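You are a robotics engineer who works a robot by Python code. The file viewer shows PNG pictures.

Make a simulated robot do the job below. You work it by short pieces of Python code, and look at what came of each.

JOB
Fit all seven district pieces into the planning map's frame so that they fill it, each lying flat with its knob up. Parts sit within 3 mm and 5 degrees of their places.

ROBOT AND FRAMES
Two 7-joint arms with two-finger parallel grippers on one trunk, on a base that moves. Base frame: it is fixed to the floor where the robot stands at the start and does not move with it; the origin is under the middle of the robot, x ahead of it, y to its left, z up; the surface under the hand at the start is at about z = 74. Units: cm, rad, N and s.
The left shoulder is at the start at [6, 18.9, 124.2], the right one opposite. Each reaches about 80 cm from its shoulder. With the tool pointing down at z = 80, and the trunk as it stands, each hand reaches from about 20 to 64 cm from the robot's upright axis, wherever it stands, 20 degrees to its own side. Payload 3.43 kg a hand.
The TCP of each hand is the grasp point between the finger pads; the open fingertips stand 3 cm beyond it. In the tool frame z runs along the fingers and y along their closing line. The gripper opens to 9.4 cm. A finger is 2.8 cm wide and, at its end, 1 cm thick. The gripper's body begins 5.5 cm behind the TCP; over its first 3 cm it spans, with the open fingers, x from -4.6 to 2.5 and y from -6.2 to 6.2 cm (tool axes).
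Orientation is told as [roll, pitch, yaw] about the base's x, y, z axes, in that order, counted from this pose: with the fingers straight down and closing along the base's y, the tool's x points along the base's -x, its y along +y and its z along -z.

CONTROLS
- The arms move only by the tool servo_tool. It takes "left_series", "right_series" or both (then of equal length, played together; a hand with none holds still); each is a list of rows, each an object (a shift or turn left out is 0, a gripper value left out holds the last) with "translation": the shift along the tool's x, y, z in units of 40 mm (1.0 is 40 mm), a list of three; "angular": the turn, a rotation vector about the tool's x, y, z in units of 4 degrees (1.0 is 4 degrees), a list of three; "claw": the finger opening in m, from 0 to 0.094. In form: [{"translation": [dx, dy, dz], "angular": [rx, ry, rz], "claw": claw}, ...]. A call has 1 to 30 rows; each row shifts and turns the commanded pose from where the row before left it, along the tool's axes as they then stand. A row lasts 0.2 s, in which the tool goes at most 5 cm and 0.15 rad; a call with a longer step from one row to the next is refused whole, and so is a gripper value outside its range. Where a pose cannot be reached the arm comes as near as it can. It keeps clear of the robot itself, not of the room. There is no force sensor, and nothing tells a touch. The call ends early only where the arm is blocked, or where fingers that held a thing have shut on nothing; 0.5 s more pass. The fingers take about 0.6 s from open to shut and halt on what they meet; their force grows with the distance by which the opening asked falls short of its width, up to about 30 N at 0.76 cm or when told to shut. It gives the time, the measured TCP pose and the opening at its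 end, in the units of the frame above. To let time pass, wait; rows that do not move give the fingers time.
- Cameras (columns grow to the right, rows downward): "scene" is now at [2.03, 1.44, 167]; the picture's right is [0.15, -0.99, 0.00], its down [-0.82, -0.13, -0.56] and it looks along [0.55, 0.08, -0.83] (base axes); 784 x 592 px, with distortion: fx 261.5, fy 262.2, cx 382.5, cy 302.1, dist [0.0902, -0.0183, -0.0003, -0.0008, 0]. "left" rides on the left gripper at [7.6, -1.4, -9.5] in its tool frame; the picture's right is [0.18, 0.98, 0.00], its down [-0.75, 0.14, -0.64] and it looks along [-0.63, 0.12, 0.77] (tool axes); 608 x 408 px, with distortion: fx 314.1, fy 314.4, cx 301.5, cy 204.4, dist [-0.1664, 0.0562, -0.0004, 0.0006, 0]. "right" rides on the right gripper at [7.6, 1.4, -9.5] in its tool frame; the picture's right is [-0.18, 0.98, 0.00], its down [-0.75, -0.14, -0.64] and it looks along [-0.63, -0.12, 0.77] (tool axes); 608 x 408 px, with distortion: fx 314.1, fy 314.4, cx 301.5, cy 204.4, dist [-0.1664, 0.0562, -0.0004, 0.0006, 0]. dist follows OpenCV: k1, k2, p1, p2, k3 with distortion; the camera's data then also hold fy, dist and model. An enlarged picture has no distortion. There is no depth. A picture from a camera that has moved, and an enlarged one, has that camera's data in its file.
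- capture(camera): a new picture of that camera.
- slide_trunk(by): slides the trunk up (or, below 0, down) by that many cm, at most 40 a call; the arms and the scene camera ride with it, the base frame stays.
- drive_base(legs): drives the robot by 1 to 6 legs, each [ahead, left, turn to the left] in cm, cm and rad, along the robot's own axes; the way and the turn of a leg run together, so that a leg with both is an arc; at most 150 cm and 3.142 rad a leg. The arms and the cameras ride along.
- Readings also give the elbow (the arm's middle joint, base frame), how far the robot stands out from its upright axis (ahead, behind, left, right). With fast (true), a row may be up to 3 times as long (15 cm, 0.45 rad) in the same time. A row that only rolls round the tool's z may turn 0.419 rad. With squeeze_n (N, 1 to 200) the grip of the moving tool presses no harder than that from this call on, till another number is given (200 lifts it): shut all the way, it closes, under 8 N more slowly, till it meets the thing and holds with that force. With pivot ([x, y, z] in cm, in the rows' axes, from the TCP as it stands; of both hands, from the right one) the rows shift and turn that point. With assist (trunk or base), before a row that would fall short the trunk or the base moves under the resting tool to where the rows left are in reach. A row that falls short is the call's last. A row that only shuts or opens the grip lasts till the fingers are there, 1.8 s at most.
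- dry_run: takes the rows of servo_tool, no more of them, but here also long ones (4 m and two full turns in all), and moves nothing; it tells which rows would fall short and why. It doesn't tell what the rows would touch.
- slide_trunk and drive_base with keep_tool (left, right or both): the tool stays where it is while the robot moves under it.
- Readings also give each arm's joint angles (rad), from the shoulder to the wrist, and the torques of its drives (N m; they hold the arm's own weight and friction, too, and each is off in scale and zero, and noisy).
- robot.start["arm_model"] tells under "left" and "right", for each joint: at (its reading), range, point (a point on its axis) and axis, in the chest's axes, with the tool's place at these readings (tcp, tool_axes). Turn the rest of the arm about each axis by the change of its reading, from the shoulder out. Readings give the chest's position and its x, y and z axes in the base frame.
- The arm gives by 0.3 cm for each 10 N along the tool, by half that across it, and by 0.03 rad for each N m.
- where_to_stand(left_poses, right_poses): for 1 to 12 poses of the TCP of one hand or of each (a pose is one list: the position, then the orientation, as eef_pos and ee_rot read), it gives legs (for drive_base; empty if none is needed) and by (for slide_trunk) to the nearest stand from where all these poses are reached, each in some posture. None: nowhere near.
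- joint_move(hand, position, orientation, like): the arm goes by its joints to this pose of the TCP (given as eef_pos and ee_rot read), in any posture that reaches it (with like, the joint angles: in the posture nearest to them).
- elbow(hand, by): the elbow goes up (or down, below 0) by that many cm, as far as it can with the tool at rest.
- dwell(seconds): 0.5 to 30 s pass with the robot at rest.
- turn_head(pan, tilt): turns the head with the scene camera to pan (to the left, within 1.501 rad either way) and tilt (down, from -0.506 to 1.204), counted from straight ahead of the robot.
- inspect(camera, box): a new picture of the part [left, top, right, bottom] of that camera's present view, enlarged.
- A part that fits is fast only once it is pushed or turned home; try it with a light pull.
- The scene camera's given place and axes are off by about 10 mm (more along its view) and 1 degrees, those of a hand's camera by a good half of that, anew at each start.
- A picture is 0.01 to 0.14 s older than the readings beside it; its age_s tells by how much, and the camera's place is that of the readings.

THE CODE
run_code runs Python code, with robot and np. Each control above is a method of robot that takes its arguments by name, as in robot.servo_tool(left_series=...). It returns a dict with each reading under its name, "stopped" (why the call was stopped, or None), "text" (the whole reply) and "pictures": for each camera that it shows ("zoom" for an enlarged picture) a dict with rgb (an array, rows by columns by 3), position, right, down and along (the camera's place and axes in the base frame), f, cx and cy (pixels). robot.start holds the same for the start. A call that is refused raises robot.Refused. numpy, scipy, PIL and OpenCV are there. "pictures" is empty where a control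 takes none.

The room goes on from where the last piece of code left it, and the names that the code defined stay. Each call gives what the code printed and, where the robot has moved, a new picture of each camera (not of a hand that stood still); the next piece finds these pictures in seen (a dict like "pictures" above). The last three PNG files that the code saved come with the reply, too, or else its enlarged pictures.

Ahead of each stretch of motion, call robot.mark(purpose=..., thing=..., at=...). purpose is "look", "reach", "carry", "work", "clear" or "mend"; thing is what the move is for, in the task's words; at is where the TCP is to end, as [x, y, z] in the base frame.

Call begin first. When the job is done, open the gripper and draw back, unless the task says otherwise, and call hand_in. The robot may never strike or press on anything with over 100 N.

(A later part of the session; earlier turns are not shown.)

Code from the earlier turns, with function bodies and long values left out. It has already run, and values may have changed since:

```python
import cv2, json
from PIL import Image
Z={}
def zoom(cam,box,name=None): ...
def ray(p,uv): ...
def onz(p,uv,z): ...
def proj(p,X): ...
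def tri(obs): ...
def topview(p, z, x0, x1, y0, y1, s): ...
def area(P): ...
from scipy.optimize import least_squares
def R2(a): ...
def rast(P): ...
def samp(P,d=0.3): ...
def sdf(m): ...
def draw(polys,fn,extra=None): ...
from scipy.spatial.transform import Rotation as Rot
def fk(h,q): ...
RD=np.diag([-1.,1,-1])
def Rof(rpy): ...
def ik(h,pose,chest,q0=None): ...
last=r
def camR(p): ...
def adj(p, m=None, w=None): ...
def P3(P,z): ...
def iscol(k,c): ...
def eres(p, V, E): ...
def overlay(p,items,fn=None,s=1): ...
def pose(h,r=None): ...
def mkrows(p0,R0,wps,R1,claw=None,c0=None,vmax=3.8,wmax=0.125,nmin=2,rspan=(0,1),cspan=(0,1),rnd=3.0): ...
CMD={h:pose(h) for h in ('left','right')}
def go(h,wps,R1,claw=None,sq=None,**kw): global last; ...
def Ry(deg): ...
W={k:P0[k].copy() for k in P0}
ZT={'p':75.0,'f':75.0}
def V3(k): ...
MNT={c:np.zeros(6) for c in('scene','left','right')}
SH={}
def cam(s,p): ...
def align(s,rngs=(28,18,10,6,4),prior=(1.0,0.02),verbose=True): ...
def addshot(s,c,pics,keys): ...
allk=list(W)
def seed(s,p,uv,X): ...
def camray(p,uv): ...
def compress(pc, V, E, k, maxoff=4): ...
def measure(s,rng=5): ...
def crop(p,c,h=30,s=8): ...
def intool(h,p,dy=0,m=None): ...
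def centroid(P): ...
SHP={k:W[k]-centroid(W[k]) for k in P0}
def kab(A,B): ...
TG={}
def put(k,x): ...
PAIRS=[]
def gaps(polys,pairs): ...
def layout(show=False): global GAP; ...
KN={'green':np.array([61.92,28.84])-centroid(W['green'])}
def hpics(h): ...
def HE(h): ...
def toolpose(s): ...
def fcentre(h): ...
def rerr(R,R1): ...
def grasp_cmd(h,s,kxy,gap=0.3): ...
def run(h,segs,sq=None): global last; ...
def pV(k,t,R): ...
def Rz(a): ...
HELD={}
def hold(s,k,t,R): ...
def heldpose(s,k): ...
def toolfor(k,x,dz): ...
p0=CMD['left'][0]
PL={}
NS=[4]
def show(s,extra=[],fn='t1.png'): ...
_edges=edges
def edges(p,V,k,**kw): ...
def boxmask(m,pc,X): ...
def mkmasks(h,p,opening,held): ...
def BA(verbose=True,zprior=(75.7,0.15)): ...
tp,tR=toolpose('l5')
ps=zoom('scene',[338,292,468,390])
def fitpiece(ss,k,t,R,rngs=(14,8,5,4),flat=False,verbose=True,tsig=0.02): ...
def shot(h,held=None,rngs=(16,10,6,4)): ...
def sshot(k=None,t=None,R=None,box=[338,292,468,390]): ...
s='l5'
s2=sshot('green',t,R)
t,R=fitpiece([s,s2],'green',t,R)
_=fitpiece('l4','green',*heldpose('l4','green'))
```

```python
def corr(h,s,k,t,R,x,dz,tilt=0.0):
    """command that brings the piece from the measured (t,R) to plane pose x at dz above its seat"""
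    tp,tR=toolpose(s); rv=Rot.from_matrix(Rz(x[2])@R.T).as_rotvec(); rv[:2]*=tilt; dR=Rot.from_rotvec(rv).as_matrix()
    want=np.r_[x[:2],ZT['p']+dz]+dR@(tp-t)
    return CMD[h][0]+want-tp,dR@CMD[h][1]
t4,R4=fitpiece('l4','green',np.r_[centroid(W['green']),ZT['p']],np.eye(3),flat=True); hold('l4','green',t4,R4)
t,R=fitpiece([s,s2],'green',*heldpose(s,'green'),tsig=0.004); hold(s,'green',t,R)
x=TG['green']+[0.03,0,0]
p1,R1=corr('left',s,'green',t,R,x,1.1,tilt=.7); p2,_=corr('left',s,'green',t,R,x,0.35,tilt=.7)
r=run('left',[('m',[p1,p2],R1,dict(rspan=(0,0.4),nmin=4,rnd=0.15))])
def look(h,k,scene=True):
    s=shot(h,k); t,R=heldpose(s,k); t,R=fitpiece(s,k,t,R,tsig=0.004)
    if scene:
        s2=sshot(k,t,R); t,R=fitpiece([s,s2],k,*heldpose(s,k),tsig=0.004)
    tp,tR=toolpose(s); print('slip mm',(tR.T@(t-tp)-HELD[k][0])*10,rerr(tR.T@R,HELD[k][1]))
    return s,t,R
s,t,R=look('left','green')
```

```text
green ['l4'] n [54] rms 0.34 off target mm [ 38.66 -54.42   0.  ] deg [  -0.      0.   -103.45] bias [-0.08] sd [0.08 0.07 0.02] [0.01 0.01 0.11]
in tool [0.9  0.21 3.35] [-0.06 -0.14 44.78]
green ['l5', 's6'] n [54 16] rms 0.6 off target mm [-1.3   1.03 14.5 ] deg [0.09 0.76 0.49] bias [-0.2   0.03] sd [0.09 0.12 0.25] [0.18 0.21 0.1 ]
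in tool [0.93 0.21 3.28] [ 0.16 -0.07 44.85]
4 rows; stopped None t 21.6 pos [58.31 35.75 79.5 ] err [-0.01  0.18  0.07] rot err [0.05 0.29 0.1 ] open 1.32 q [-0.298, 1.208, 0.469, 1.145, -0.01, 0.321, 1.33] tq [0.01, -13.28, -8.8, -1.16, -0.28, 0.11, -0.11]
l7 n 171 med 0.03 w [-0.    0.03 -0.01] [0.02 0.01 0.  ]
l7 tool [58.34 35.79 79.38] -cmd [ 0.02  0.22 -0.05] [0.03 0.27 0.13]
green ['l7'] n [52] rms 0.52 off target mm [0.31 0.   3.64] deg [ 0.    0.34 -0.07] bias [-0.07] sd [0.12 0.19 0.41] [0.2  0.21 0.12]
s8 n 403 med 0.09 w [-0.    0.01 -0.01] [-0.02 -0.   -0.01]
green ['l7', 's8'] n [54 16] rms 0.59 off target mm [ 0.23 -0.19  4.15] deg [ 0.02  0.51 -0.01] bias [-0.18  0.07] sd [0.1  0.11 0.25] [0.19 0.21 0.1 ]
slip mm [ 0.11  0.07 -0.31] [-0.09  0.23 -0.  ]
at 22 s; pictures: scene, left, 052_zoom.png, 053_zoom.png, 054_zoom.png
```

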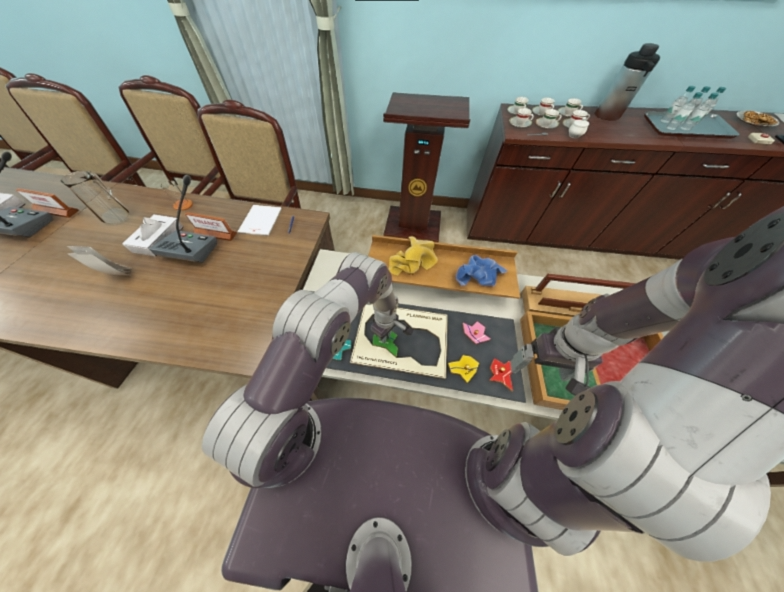

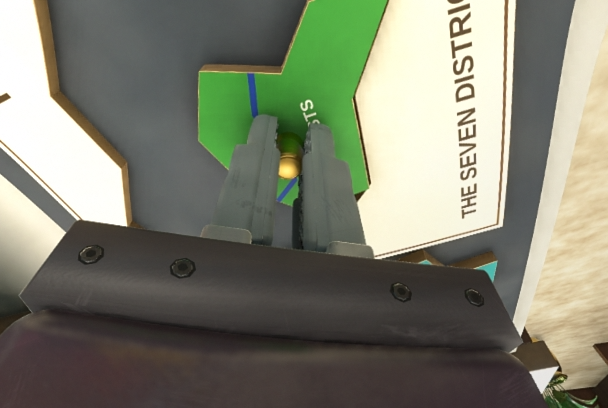

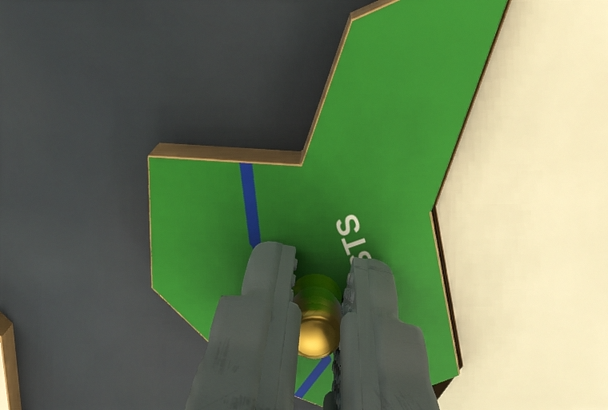

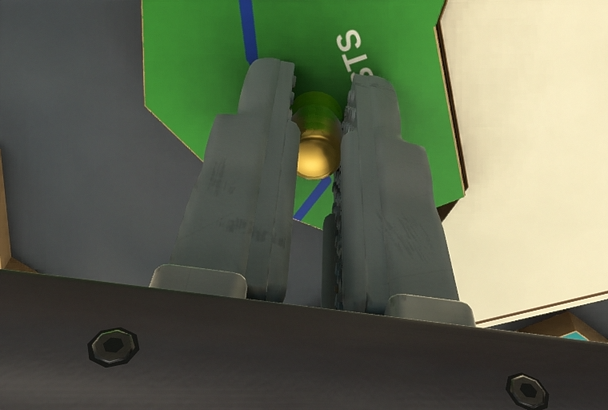

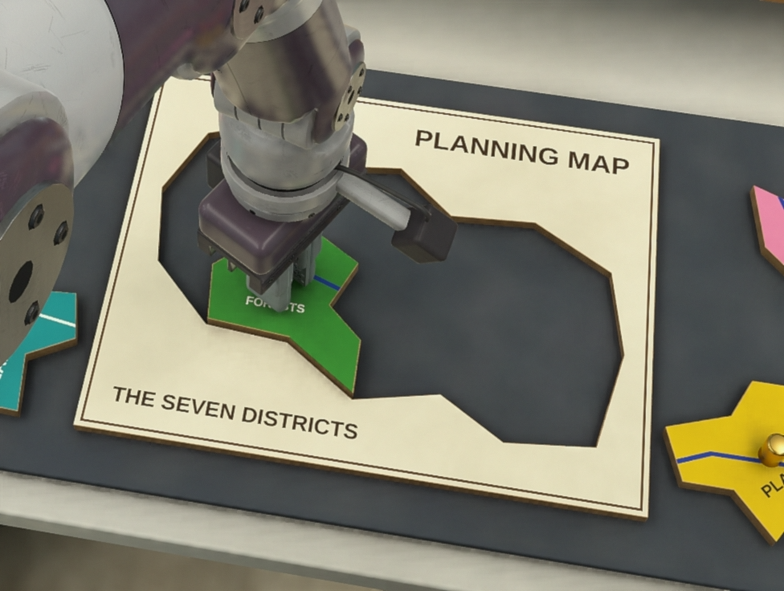

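```python
p1,R1=corr('left',s,'green',t,R,TG['green']+[-0.01,0.0,0],-0.02)
r=run('left',[('m',[p1],R1),('c',0.034)])
s=shot('left','green'); t,R=fitpiece(s,'green',np.r_[TG['green'][:2],ZT['p']],Rz(TG['green'][2]),tsig=0.004)
s2=sshot('green',t,R); fitpiece([s,s2],'green',t,R,tsig=0.004)
t,R=fitpiece([s,s2],'green',np.r_[TG['green'][:2],ZT['p']],Rz(TG['green'][2]),flat=True)
kp={'orange':('s1_l',(390,154)),'purple':('s1_l',(152,342)),'teal':('s1_l',(354,376)),'pink':('s1_r',(411,158)),'yellow':('s1_r',(354,367)),'red':('s1_r',(562,381)),'green':('s1_m',(399,234))}
print(KN)
for k,(im,uv) in kp.items():
    KN[k]=onz(cam('s1',Z[im]),uv,ZT['p']+1.95)[0][:2]-centroid(W[k]); print(k,KN[k],KN[k]+centroid(W[k]))
```

```text
3 rows; stopped None t 22.4 pos [58.27 35.75 79.01] err [-0.02  0.16  0.01] rot err [ 0.13  0.31 -0.03] open 3.38 q [-0.298, 1.222, 0.468, 1.136, -0.012, 0.318, 1.332] tq [0.1, -13.74, -8.17, -0.67, -0.23, -0.06, -0.15]
l9 n 164 med 0.04 w [ 0.07 -0.01  0.04] [-0.01 -0.01 -0.05]
l9 tool [58.27 35.82 78.9 ] -cmd [-0.02  0.22 -0.1 ] [0.12 0.31 0.14]
green ['l9'] n [50] rms 0.41 off target mm [-0.32  0.17  0.28] deg [-0.07  0.02 -0.06] bias [-0.08] sd [0.12 0.19 0.41] [0.19 0.22 0.13]
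s10 n 399 med 0.09 w [-0.    0.01 -0.01] [-0.02 -0.   -0.01]
green ['l9', 's10'] n [50 16] rms 0.9 off target mm [-0.38  0.04  0.61] deg [-0.15  0.05 -0.03] bias [-0.13  0.13] sd [0.1  0.12 0.27] [0.18 0.21 0.12]
green ['l9', 's10'] n [48 16] rms 0.88 off target mm [-0.24  0.24  0.  ] deg [-0.   -0.   -0.06] bias [-0.04  0.16] sd [0.07 0.08 0.02] [0.01 0.01 0.12]
{'green': array([ 0.52, -0.73])}
orange [0.01 0.02] [67.08 54.83]
purple [-0.58 -0.2 ] [51.66 65.86]
teal [-0.7   0.99] [51.35 53.19]
pink [-0.66  0.22] [66.02  1.7 ]
yellow [-0.33 -0.4 ] [51.71  5.63]
red [0.22 0.62] [52.68 -6.14]
green [ 0.52 -0.78] [61.98 28.86]
at 22 s; pictures: scene, left, 059_zoom.png, 060_zoom.png, 061_zoom.png
```

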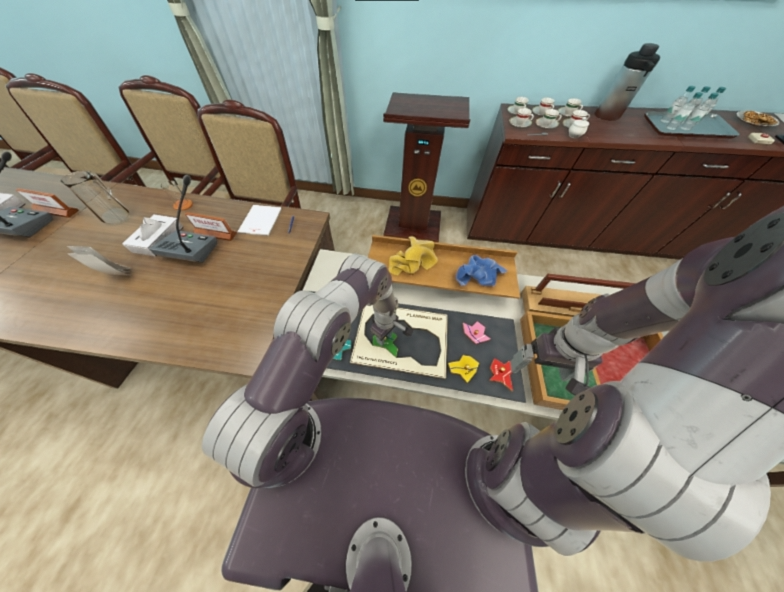

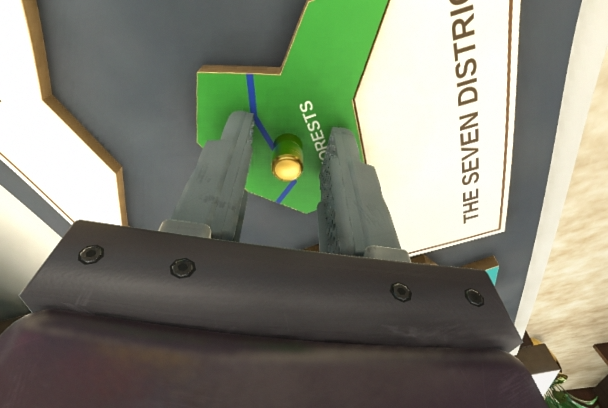

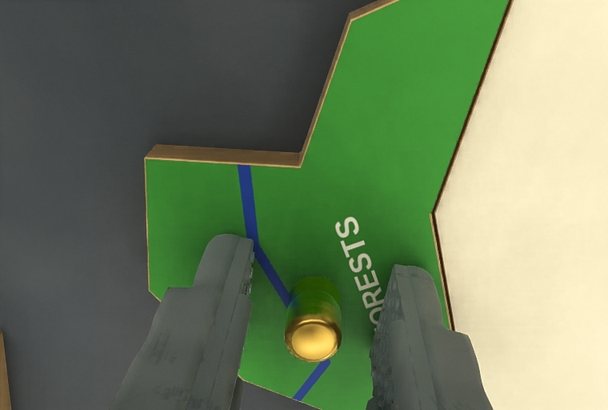

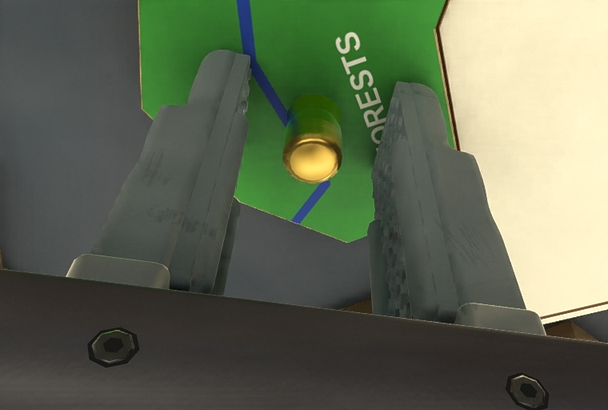

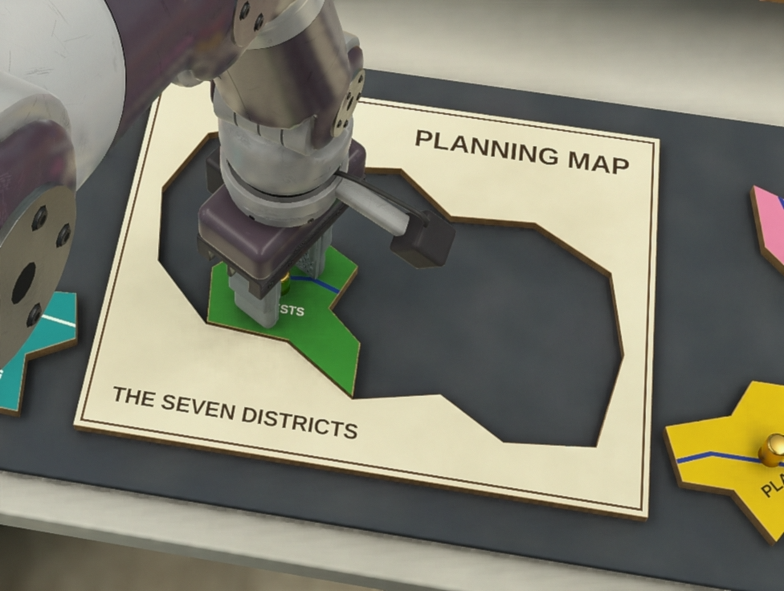

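```python
def flatx(t,R): return np.r_[t[:2],np.arctan2(R[1,0],R[0,0])]
PL['green']=flatx(t,R)-TG['green']
NAME={'green':'Forests','orange':'Far West','purple':'Peaks','teal':'Lakes','yellow':'Plains','red':'Capital','pink':'Tea Hills'}
def nm(k): return '%s district piece (%s)'%(k,NAME[k])
OFF={'left':(np.array([-0.03,0.17,-0.06]),np.radians([0.15,0.28,0.12])),'right':(np.zeros(3),np.zeros(3))}
def precomp(h,p,R): return np.array(p)-OFF[h][0],Rot.from_rotvec(-OFF[h][1]).as_matrix()@R
def reach(h,k,yaw,z=80.2,zt=83.8):
    kxy=centroid(W[k])+KN[k]; p,R=precomp(h,np.r_[kxy,z],Ry(yaw)); p0=CMD[h][0]
    robot.mark(purpose='reach',thing=nm(k),at=[kxy[0],kxy[1],79.0])
    wps=[np.r_[p0[:2],zt],np.r_[p[:2],zt],p]; Ls=np.linalg.norm(np.diff([p0]+wps,axis=0),axis=1)
    run(h,[('m',wps,R,dict(rspan=(2.2/Ls.sum(),1-1.5/Ls.sum()),rnd=2.4,vmax=3.4,wmax=0.14))])
    s=shot(h); return s
def knobview(s,k,fn='t1.png'):
    h=SH[s]['cam']; p=zoom(h,[230,110,350,190] if h=='left' else [250,130,370,210]); c=cam(s,p); kxy=centroid(W[k])+KN[k]; a=np.linspace(0,2*np.pi,24,endpoint=False)
    ring=lambda z,r: P3(kxy+r*np.c_[np.cos(a),np.sin(a)],z)
    overlay(c,[(ring(ZT['p'],.7),None),(ring(ZT['p']+1.85,.69),None),(V3(k),None)],fn,s=1); return c
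s=reach('left','orange',58); BA(3); layout(); c=knobview(s,'orange'); show(s,fn='t2.png')
```

```text
12 rows; stopped None t 25.8 pos [67.12 54.77 80.25] err [ 0.01  0.11 -0.01] rot err [ 0.13 -0.18 -0.13] open 3.38 q [0.138, 1.412, 0.276, 0.855, 0.007, 0.588, 0.867] tq [0.07, -14.41, -9.62, -2.07, -0.24, 0.08, -0.13]
l11 n 564 med 0.19 w [-0.01 -0.12  0.07] [ 0.2  -0.19 -0.  ]
l11 tool [67.11 54.81 80.22] -cmd [-0.01  0.15 -0.04] [ 0.1  -0.34 -0.03]
zp 75.71+-0.14 zf 75.53 xy sd [0.06 0.06] frame [73.43 46.25 73.02 12.23 47.01 12.64 47.47 46.66] [34.02 26.01 34.02 25.97]
scene [0.05 0.87 0.77] [ 0.59  0.3  -0.3 ] sd [0.17 0.16 0.21] [0.09 0.11 0.11]
left [ 0.56  0.52 -0.06] [-0.18  0.26  0.13] sd [0.05 0.1  0.12] [0.07 0.08 0.1 ]
right [ 0.25 -0.48 -0.21] [ 0.09  0.01 -0.07] sd [0.13 0.15 0.17] [0.11 0.12 0.12]
l9 10 rms 0.2 [ 0.05 -0.    0.03] [-0.   -0.01 -0.03]
s10 54 rms 0.18 [-0. -0. -0.] [-0.01 -0.   -0.  ]
l11 66 rms 0.23 [ 0.01 -0.05  0.07] [ 0.05 -0.04  0.01]
gaps piece-piece, piece-frame (mm) [0.99 1.07] rms 0.11843132109938428 max 0.33230916800611143
at 26 s; pictures: scene, left, t1.png, t2.png
```

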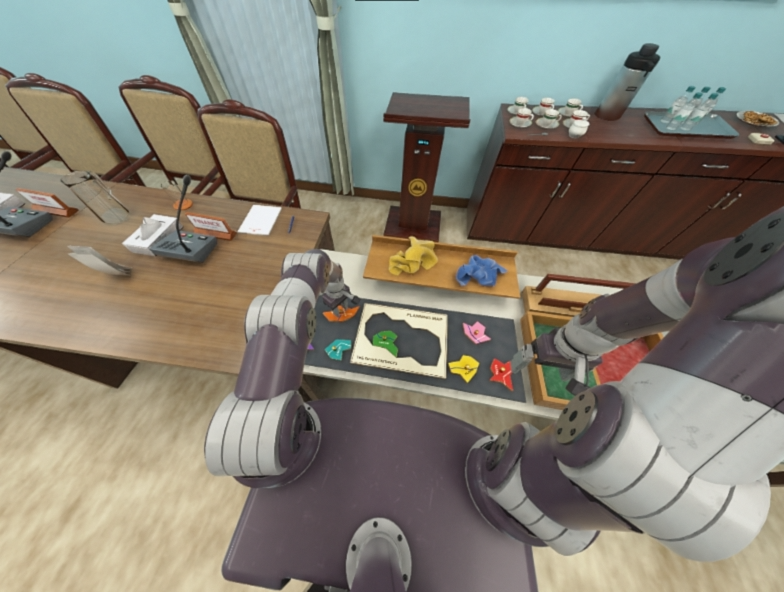

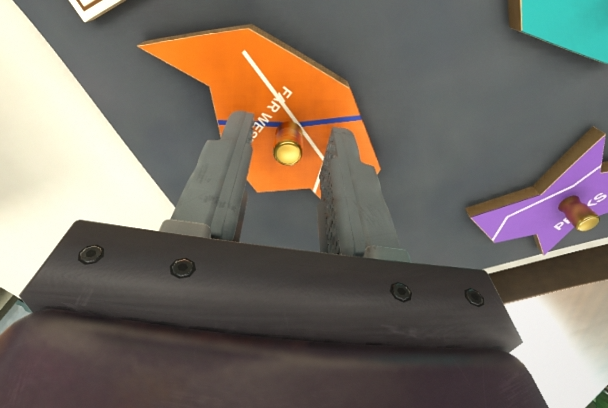

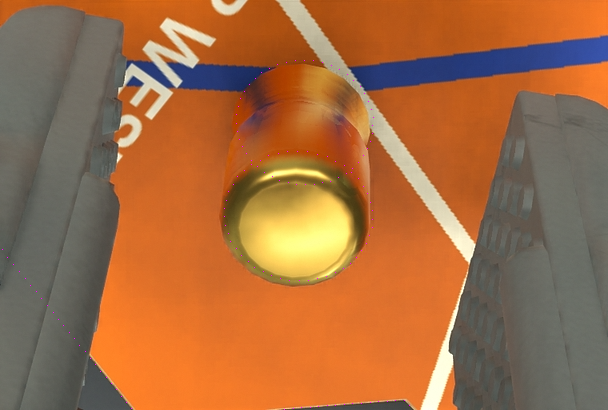

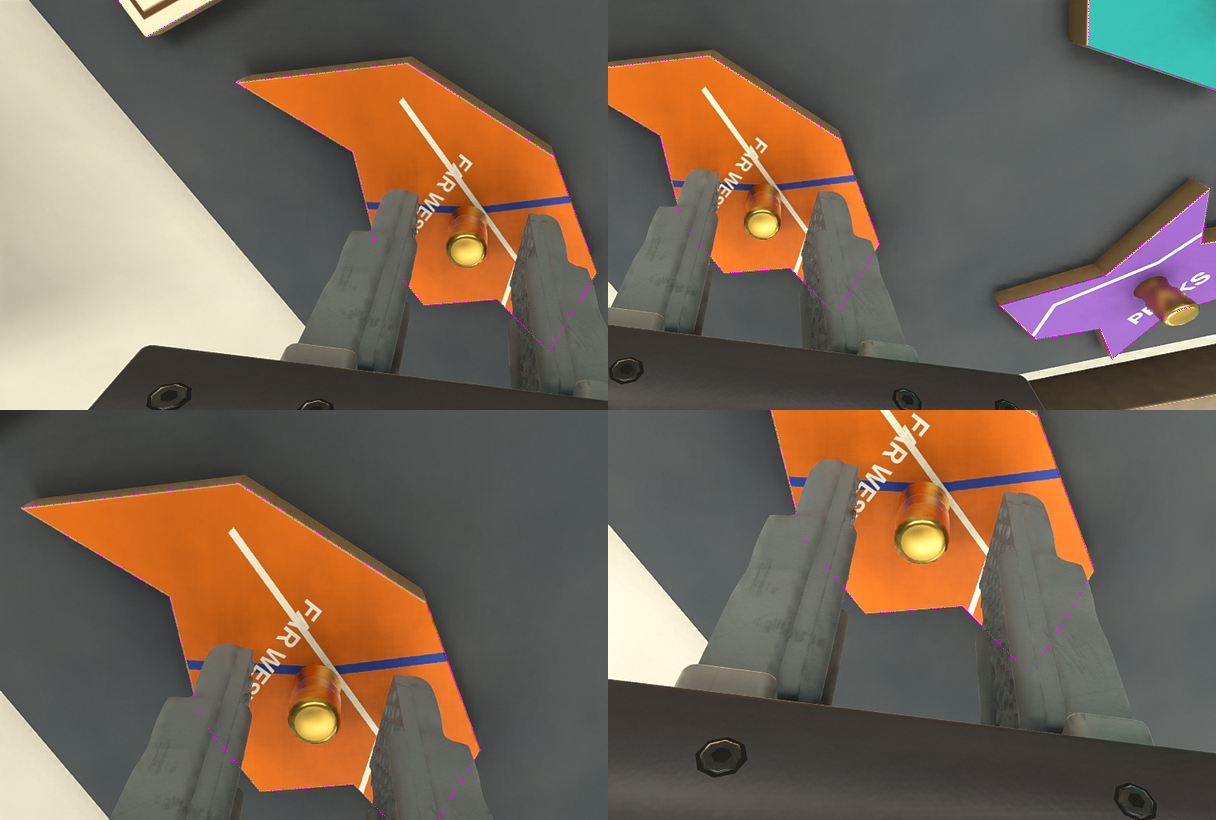

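```python
def grip(h,s,k):
    gp,gR=grasp_cmd(h,s,centroid(W[k])+KN[k])
    run(h,[('m',[gp],gR),('c',0.0)],sq=25)
    assert 1.15<last[h+'_opening']<1.5
    tp,tR=toolpose(s); tp=tp+gp-SH[s]['cmd'][0]; tR=gR@SH[s]['cmd'][1].T@tR; t0=np.r_[centroid(W[k]),ZT['p']]
    HELD[k]=(tR.T@(t0-tp),tR.T)
    s=shot(h,k); fitpiece(s,k,t0,np.eye(3),tsig=0.01); t,R=fitpiece(s,k,t0,np.eye(3),flat=True); print('moved by grip mm',(t-t0)*10,rerr(R,np.eye(3))); hold(s,k,t,R); return s
def carry(h,k,x,zc=84.0,dz=1.4):
    tp,tR=precomp(h,*toolfor(k,x,dz)); p0=CMD[h][0]
    robot.mark(purpose='carry',thing=nm(k),at=(tp-[0,0,dz]).tolist())
    wps=[np.r_[p0[:2],zc],np.r_[tp[:2],zc],tp]; Ls=np.linalg.norm(np.diff([p0]+wps,axis=0),axis=1)
    run(h,[('m',wps,tR,dict(rspan=(1.8/Ls.sum(),1-1.5/Ls.sum()),rnd=2.4,vmax=3.2,wmax=0.14))])
    s,t,R=look(h,k); return s,t,R
def clear(k,x):
    polys={q:put(q,TG[q]+PL[q]) for q in PL}; polys[k]=put(k,x); polys['H']=W['H'][::-1]
    prs=[p for p in PAIRS if k in(p[0],p[2]) and p[0] in polys and p[2] in polys]
    return gaps(polys,prs)
grip('left',s,'orange')
s,t,R=carry('left','orange',TG['orange'])
print(clear('orange',TG['orange']).ravel()*10); show(s,[pV('orange',t,R)]); Image.fromarray(SH['s%d'%NS[0]]['pics'][0]['rgb']).save('t2.png')
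```

```text
3 rows; stopped None t 27.5 pos [66.98 54.82 79.23] err [-0.16  0.15  0.14] rot err [ 0.09  0.26 -0.01] open 1.3 q [0.136, 1.473, 0.251, 0.805, -0.007, 0.618, 0.883] tq [0.54, -14.69, -9.53, -1.85, -0.2, 0.14, -0.23]
l12 n 130 med 0.06 w [-0.08 -0.01  0.03] [ 0.03  0.06 -0.05]
l12 tool [67.07 54.87 79.  ] -cmd [-0.07  0.19 -0.09] [0.08 0.2  0.05]
orange ['l12'] n [50] rms 0.13 off target mm [ 35.   141.88  -0.16] deg [ -0.13  -0.02 119.82] bias [-0.01] sd [0.15 0.22 0.48] [0.39 0.35 0.22]
orange ['l12'] n [50] rms 0.16 off target mm [ 34.99 141.79  -0.  ] deg [ -0.     0.   119.86] bias [-0.05] sd [0.07 0.11 0.02] [0.01 0.01 0.14]
moved by grip mm [-0.65  0.67 -0.  ] [-0.   -0.   -0.01]
in tool [0.01 0.05 3.28] [ -0.14  -0.38 -57.95]
25 rows; stopped None t 32.9 pos [63.52 40.52 80.59] err [0.05 0.03 0.13] rot err [ 0.08 -0.15  0.34] open 1.29 q [-0.168, 1.269, 0.396, 1.021, -0.012, 0.442, -0.895] tq [0.13, -14.49, -9.06, -1.34, -0.2, 0.02, -0.17]
l13 n 482 med 0.12 w [ 0.07 -0.15 -0.01] [ 0.23  0.07 -0.02]
l13 tool [63.49 40.37 80.42] -cmd [ 0.02 -0.12 -0.04] [0.2  0.06 0.42]
orange ['l13'] n [50] rms 0.45 off target mm [ 0.92 -3.1  13.9 ] deg [ 0.11 -0.12  0.24] bias [-0.06] sd [0.18 0.2  0.44] [0.21 0.22 0.18]
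s14 n 413 med 0.08 w [ 0.01  0.01 -0.02] [-0.01 -0.   -0.  ]
orange ['l13', 's14'] n [50 14] rms 0.54 off target mm [ 0.73 -2.87 14.32] deg [ 0.08 -0.08  0.37] bias [-0.18  0.02] sd [0.15 0.12 0.26] [0.2  0.18 0.16]
slip mm [-0.01  0.08 -0.12] [ 0.11  0.09 -0.06]
[1.08 0.94 0.83 0.58 1.02 0.94 1.01 1.04 1.13 1.13 0.92 0.99]
at 33 s; pictures: scene, left, t1.png, t2.png
```

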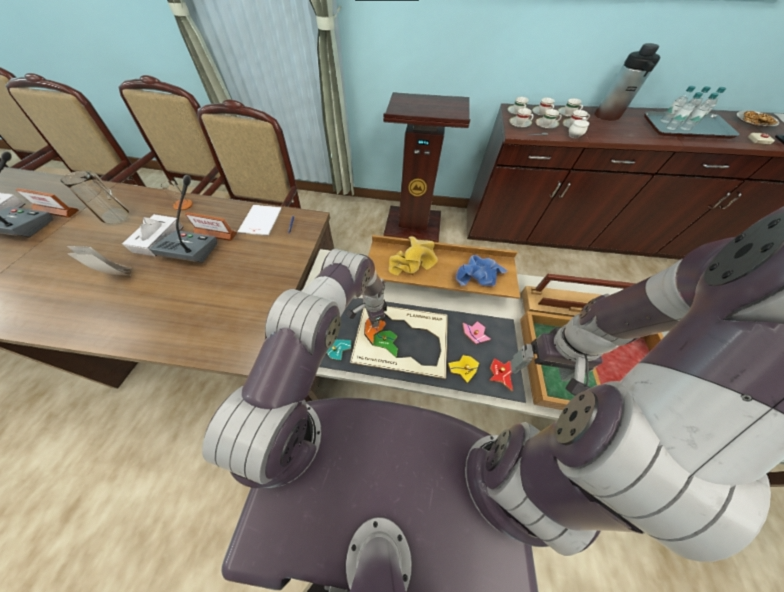

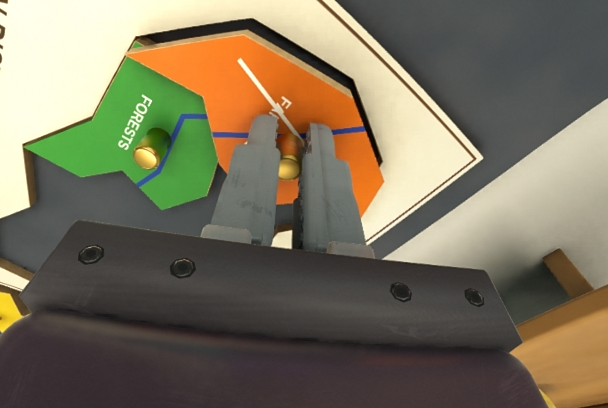

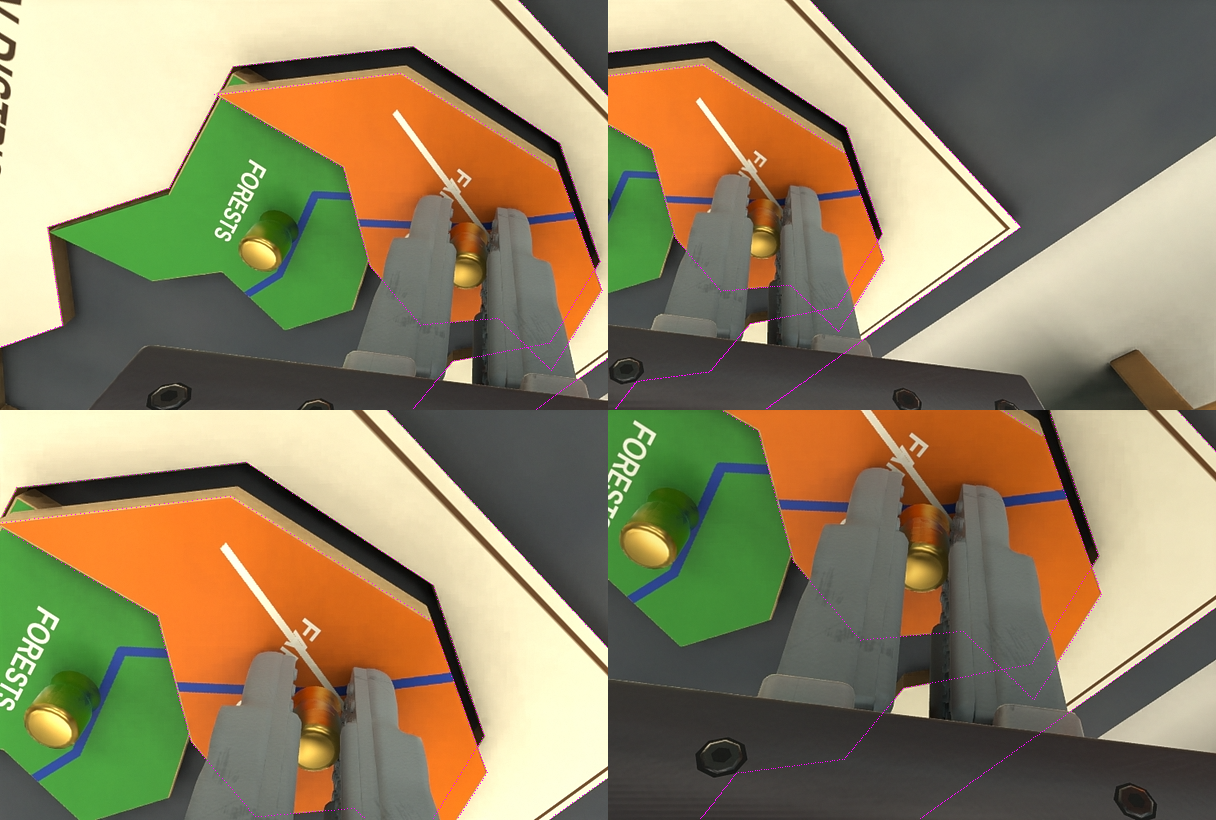

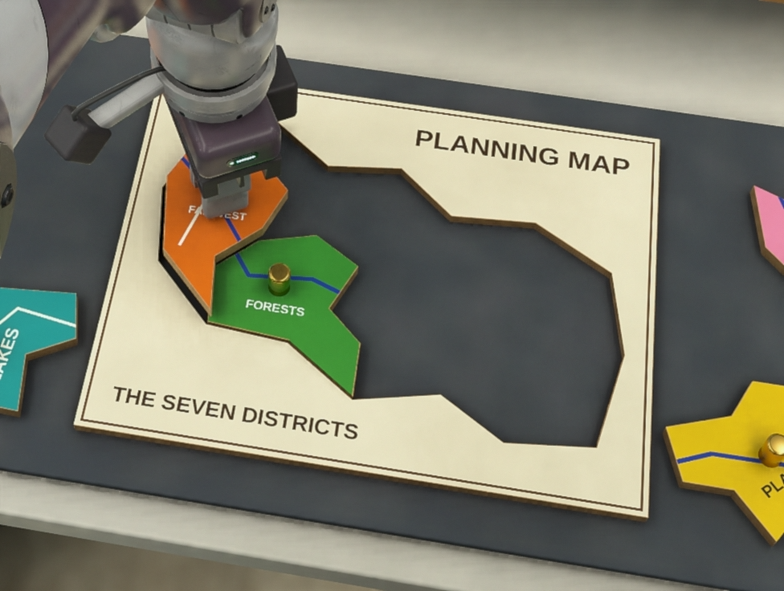

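```python
from scipy.optimize import minimize
def entry(k,lam=3.0):
    f=lambda d: 0.02*np.log(np.sum(np.exp(-clear(k,TG[k]+d*[1,1,.2]).ravel()/0.02)))+lam*np.sum(d**2)
    d=minimize(f,np.zeros(3),method='BFGS').x*[1,1,.2]; print('entry',d[:2]*10,np.degrees(d[2]).round(2),'min clear',clear(k,TG[k]+d).min()*10); return TG[k]+d
def replace(ss):
    for q in PL:
        x=TG[q]+PL[q]; t_,R_=fitpiece(ss,q,np.r_[x[:2],ZT['p']],Rz(x[2]),flat=True,rngs=(6,4)); PL[q]=flatx(t_,R_)-TG[q]
replace([s,'s%d'%NS[0]])
xe=entry('orange')
p1,R1=corr('left',s,'orange',t,R,xe,1.15)
r=run('left',[('m',[p1],R1)])
s,t,R=look('left','orange'); print(clear('orange',flatx(t,R)).ravel()*10)
Image.fromarray(SH['s%d'%NS[0]]['pics'][0]['rgb']).save('t2.png')
```

```text
green ['l13', 's14'] n [26 14] rms 1.07 off target mm [-0.02 -0.47  0.  ] deg [-0.   -0.   -0.07] bias [-0.01  0.15] sd [0.08 0.11 0.02] [0.01 0.01 0.13]
entry [ 0.03 -0.3 ] -0.14 min clear 1.0031235202886652
2 rows; stopped None t 33.7 pos [63.3  40.68 80.23] err [-0.1  -0.07  0.05] rot err [ 0.23 -0.07  0.39] open 1.29 q [-0.164, 1.276, 0.398, 1.021, -0.012, 0.435, -0.908] tq [0.45, -13.83, -9.4, -1.72, -0.25, 0.16, -0.2]
l15 n 263 med 0.07 w [ 0.03 -0.08 -0.02] [-0.    0.01 -0.14]
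l15 tool [63.32 40.6  80.08] -cmd [-0.08 -0.15 -0.1 ] [0.09 0.05 0.38]
orange ['l15'] n [50] rms 0.45 off target mm [-0.81 -0.87 10.49] deg [ 0.01 -0.13 -0.31] bias [-0.06] sd [0.17 0.2  0.44] [0.21 0.22 0.18]
s16 n 419 med 0.08 w [ 0.01  0.01 -0.02] [-0.01 -0.   -0.  ]
orange ['l15', 's16'] n [50 14] rms 0.47 off target mm [-0.95 -0.7  10.77] deg [-0.03 -0.13 -0.19] bias [-0.15  0.  ] sd [0.14 0.11 0.23] [0.2  0.18 0.15]
slip mm [-0.08  0.1   0.02] [ 0.08  0.08 -0.06]
[0.18 0.16 1.09 0.96 0.65 0.74 1.43 1.65 2.15 2.31 2.06 2.29]
at 34 s; pictures: scene, left, t2.png
```

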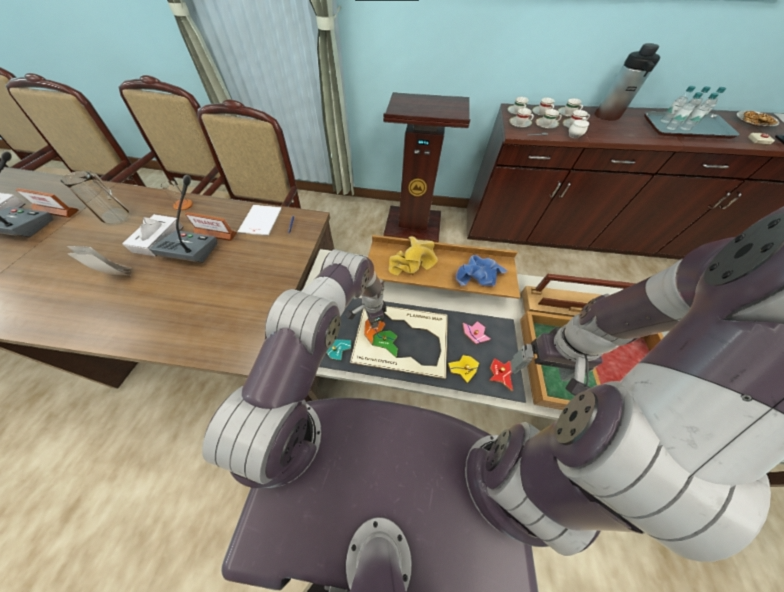

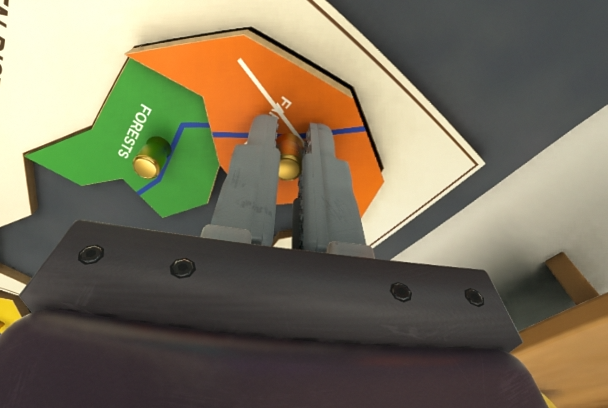

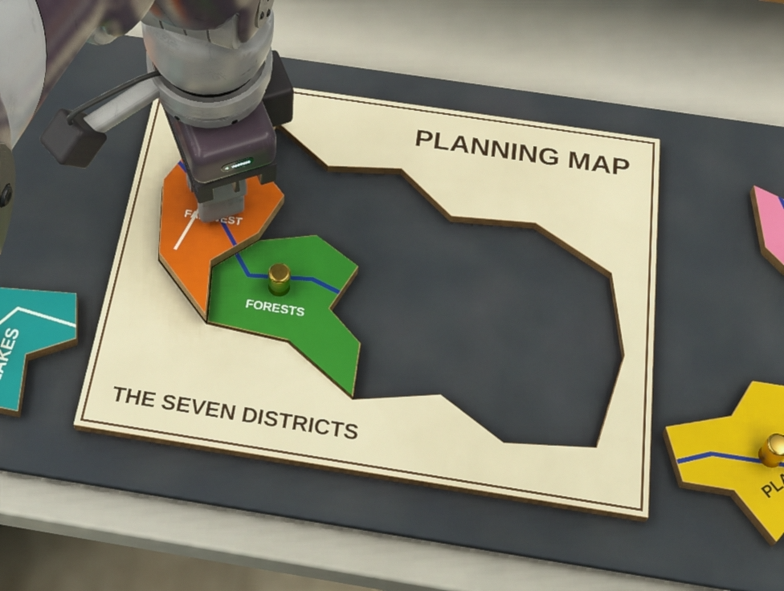

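```python
PL['green']=np.array([-0.015,-0.012,np.radians(-0.06)])
xe=entry('orange')+[0.02,0,0]
def lower(h,s,k,t,R,x,dz):
    z0=t[2]-ZT['p']
    p1,R1=corr(h,s,k,t,R,x,max(min(z0,1.15),dz)); p2,_=corr(h,s,k,t,R,x,dz)
    run(h,[('m',[p1],R1,dict(nmin=2)),('m',[p2],R1,dict(nmin=3))])
    s,t,R=look(h,k); print('clear',clear(k,flatx(t,R)).ravel()*10)
    Image.fromarray(SH['s%d'%NS[0]]['pics'][0]['rgb']).save('t2.png'); Image.fromarray(SH[s]['pics'][2]['rgb']).save('t1.png'); return s,t,R
s,t,R=lower('left',s,'orange',t,R,xe,0.5)
```

```text
entry [ 0.06 -0.21] -0.2 min clear 0.9480562016229698
5 rows; stopped None t 35.1 pos [63.57 40.83 79.64] err [0.05 0.03 0.04] rot err [0.18 0.03 0.4 ] open 1.29 q [-0.161, 1.3, 0.389, 0.998, -0.012, 0.443, -0.913] tq [0.5, -14.12, -9.13, -1.54, -0.22, -0.12, -0.21]
l17 n 246 med 0.06 w [-0.09 -0.16  0.01] [-0.    0.03 -0.07]
l17 tool [63.52 40.7  79.57] -cmd [ 0.   -0.09 -0.02] [0.09 0.09 0.37]
orange ['l17'] n [52] rms 0.57 off target mm [1.19 0.31 5.44] deg [ 0.07 -0.06 -0.13] bias [-0.07] sd [0.18 0.2  0.45] [0.22 0.23 0.19]
s18 n 400 med 0.08 w [ 0.    0.01 -0.02] [-0.01 -0.01 -0.01]
orange ['l17', 's18'] n [50 14] rms 0.58 off target mm [1.06 0.42 5.6 ] deg [ 0.04 -0.12 -0.03] bias [-0.12  0.01] sd [0.14 0.11 0.23] [0.21 0.17 0.15]
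slip mm [-0.04  0.11  0.17] [ 0.02  0.12 -0.24]
clear [ 2.32  2.2   1.55  1.32  1.42  1.37  0.72  0.79  0.28  0.31 -0.22 -0.12]
at 35 s; pictures: scene, left, t2.png, t1.png
```

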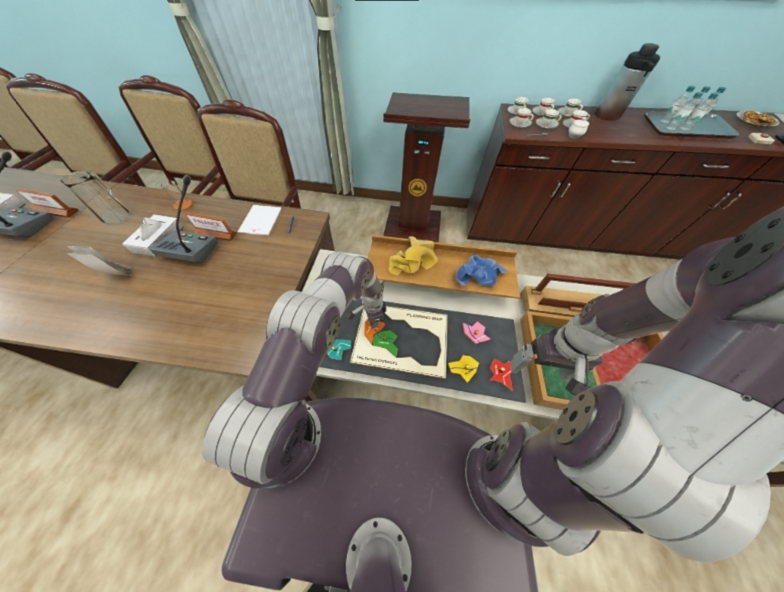

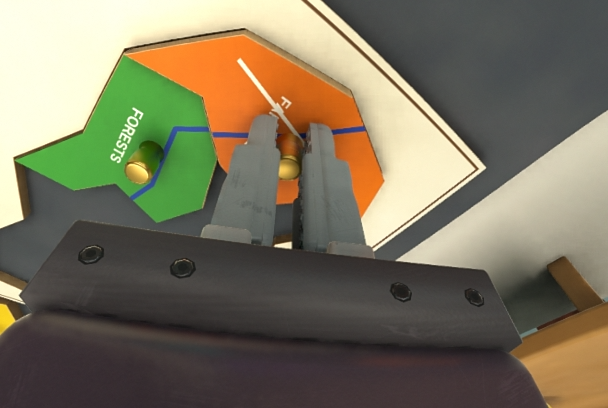

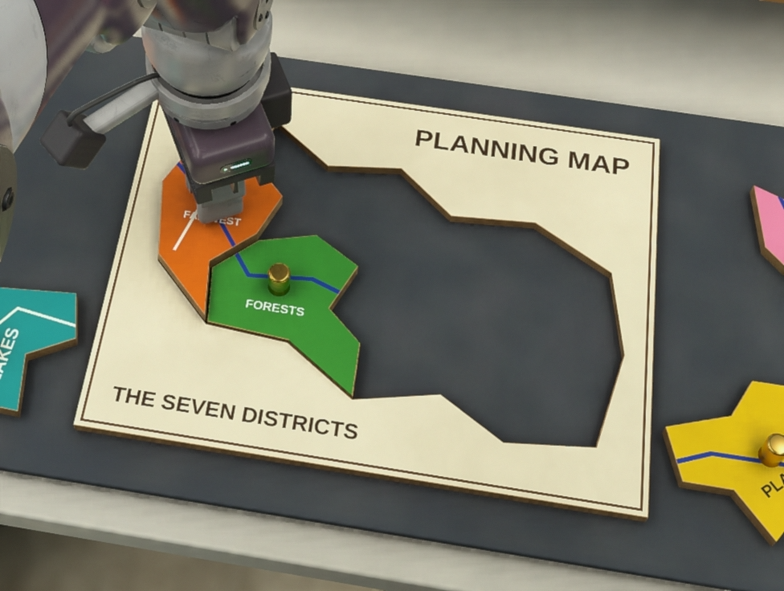

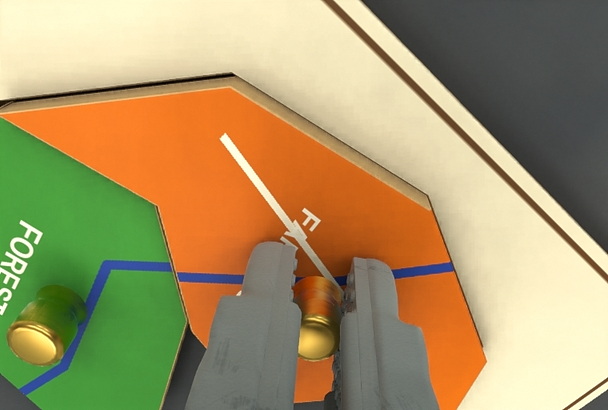

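```python
def setdown(h,s,k,t,R,x):
    p1,R1=corr(h,s,k,t,R,x,-0.02)
    run(h,[('m',[p1],R1,dict(nmin=3)),('c',0.034)])
    s=shot(h,k); t,R=fitpiece(s,k,np.r_[x[:2],ZT['p']],Rz(x[2]),tsig=0.01)
    s2=sshot(k,t,R); fitpiece([s,s2],k,t,R,tsig=0.01)
    PL[k]=flatx(t,R)-TG[k]; replace([s,s2])
    Image.fromarray(SH[s2]['pics'][0]['rgb']).save('t2.png'); Image.fromarray(SH[s]['pics'][2]['rgb']).save('t1.png'); return s
s=setdown('left',s,'orange',t,R,TG['orange']+[0.03,0.02,0])
PL['orange'][2]=(PL['orange'][2]+np.pi)%(2*np.pi)-np.pi; print(PL)
```

```text
4 rows; stopped None t 36.3 pos [63.54 40.79 79.01] err [ 0.1   0.02 -0.01] rot err [0.18 0.03 0.36] open 3.38 q [-0.161, 1.321, 0.386, 0.983, -0.012, 0.442, -0.911] tq [0.06, -14.15, -8.79, -1.38, -0.26, 0.04, -0.11]
l19 n 241 med 0.06 w [-0.04 -0.    0.03] [-0.02  0.06 -0.05]
l19 tool [63.43 40.72 78.92] -cmd [-0.01 -0.06 -0.1 ] [0.1  0.15 0.34]
orange ['l19'] n [46] rms 0.53 off target mm [0.55 1.07 1.14] deg [ 1.27  0.3  -0.36] bias [-0.1] sd [0.18 0.24 0.59] [0.49 0.45 0.24]
s20 n 410 med 0.08 w [ 0.01  0.01 -0.02] [-0.01 -0.01 -0.01]
orange ['l19', 's20'] n [46 14] rms 0.8 off target mm [0.52 0.76 0.29] deg [ 1.03 -0.21 -0.15] bias [0.02 0.04] sd [0.14 0.11 0.28] [0.38 0.33 0.17]
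green ['l19', 's20'] n [20 14] rms 1.28 off target mm [-0.03 -0.51  0.  ] deg [-0.   -0.   -0.11] bias [-0.15  0.14] sd [0.08 0.08 0.02] [0.01 0.01 0.12]
orange ['l19', 's20'] n [46 14] rms 0.85 off target mm [ 0.46  0.8  -0.  ] deg [ 0.    0.   -0.05] bias [-0.07  0.04] sd [0.11 0.08 0.02] [0.01 0.01 0.12]
{'green': array([-0.  , -0.05, -0.  ]), 'orange': array([ 0.05,  0.08, -0.  ])}
at 36 s; pictures: scene, left, t2.png, t1.png
```

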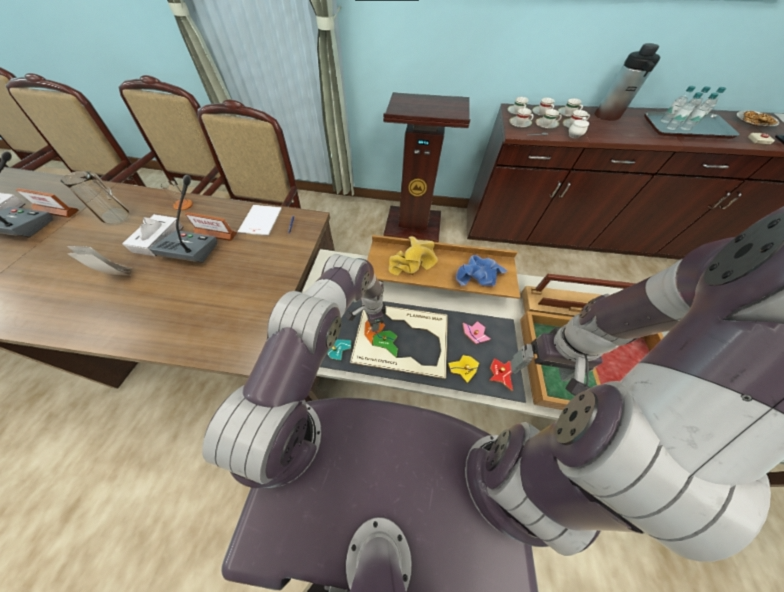

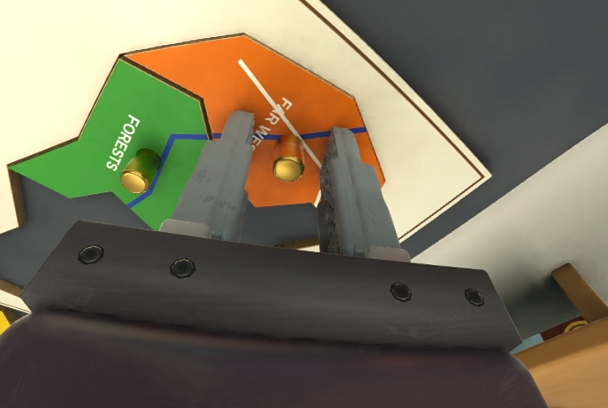

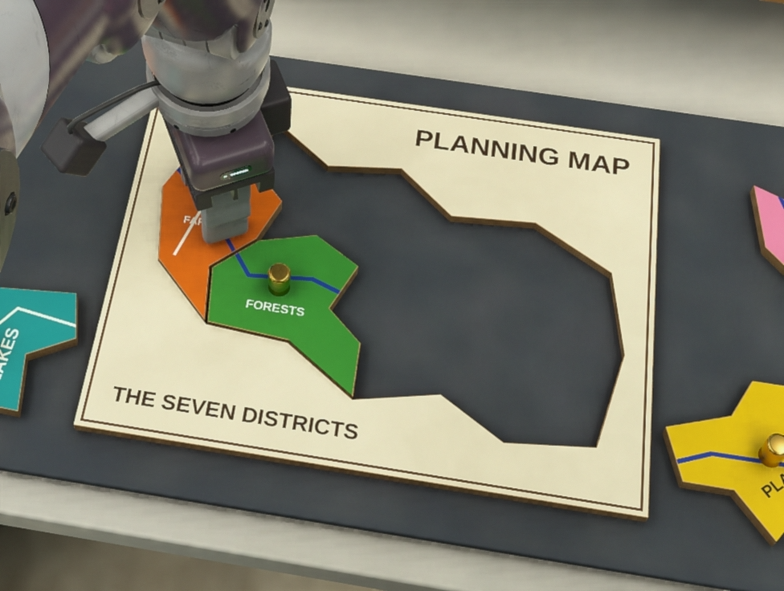

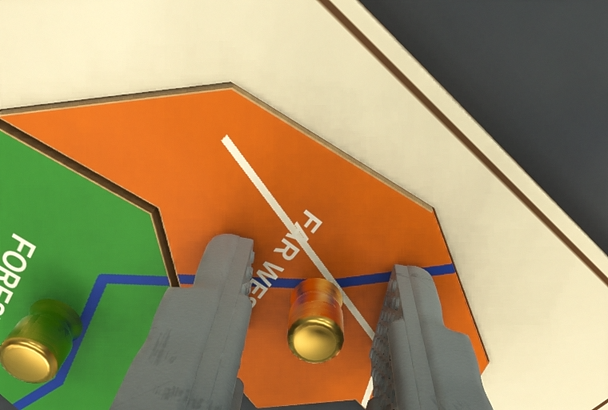

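```python
OFF['left']=(np.array([-0.03,0.06,-0.06]),np.radians([0.12,0.1,0.2]))
s=reach('left','purple',-35); BA(3); layout(); c=knobview(s,'purple'); show(s,fn='t2.png')
s2=sshot(); 
for q in PL: x=TG[q]+PL[q]; fitpiece(s2,q,np.r_[x[:2],ZT['p']],Rz(x[2]),tsig=0.02,rngs=(6,4))
replace([s2]); Image.fromarray(SH[s2]['pics'][0]['rgb']).save('t3.png')
```

```text
15 rows; stopped None t 39.6 pos [51.68 65.83 80.43] err [0.01 0.02 0.17] rot err [-0.01  0.12 -0.04] open 3.38 q [0.487, 1.066, 0.595, 1.293, 0.0, 0.183, -1.1] tq [-0.08, -12.75, -7.58, -0.2, -0.29, -0.02, -0.1]
l21 n 505 med 0.24 w [-0.36 -0.08 -0.02] [-0.01 -1.07  0.25]
l21 tool [51.56 65.84 80.32] -cmd [-0.11  0.03  0.06] [ 0.18 -0.93  0.2 ]
zp 75.71+-0.14 zf 75.52 xy sd [0.04 0.05] frame [73.5  46.26 73.04 12.23 47.01 12.66 47.51 46.69] [34.04 26.03 34.04 25.99]
scene [-0.01  0.91  0.72] [ 0.63  0.32 -0.26] sd [0.15 0.14 0.19] [0.07 0.09 0.09]
left [ 0.56  0.56 -0.05] [-0.17  0.25  0.2 ] sd [0.04 0.09 0.11] [0.06 0.07 0.08]
right [ 0.27 -0.5  -0.25] [ 0.06 -0.02 -0.03] sd [0.13 0.15 0.16] [0.11 0.11 0.12]
l19 16 rms 0.09 [-0.03  0.05  0.03] [ 0.    0.02 -0.02]
s20 54 rms 0.14 [ 0.    0.   -0.01] [-0.   -0.01 -0.  ]
l21 70 rms 0.47 [-0.05 -0.02  0.08] [ 0.03 -0.04  0.12]
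gaps piece-piece, piece-frame (mm) [0.97 1.15] rms 0.13956112970992715 max 0.43372657700912587
s22 n 413 med 0.06 w [ 0.01  0.01 -0.03] [-0.01 -0.   -0.01]
green ['s22'] n [18] rms 1.02 off target mm [-1.38 -0.43  2.04] deg [ 0.04 -0.54 -0.08] bias [0.12] sd [1.62 0.23 3.29] [0.63 0.6  0.28]
orange ['s22'] n [18] rms 0.43 off target mm [-0.97  0.68  1.25] deg [-1.08  0.11 -0.05] bias [0.04] sd [1.92 0.41 3.45] [0.67 0.52 0.19]
green ['s22'] n [18] rms 1.19 off target mm [-0.31 -0.27  0.  ] deg [-0.   -0.   -0.05] bias [0.23] sd [0.14 0.14 0.02] [0.01 0.01 0.25]
orange ['s22'] n [18] rms 0.64 off target mm [-0.2   0.83  0.  ] deg [-0.   -0.   -0.06] bias [0.03] sd [0.21 0.12 0.02] [0.01 0.01 0.17]
at 40 s; pictures: scene, left, t1.png, t2.png, t3.png
```

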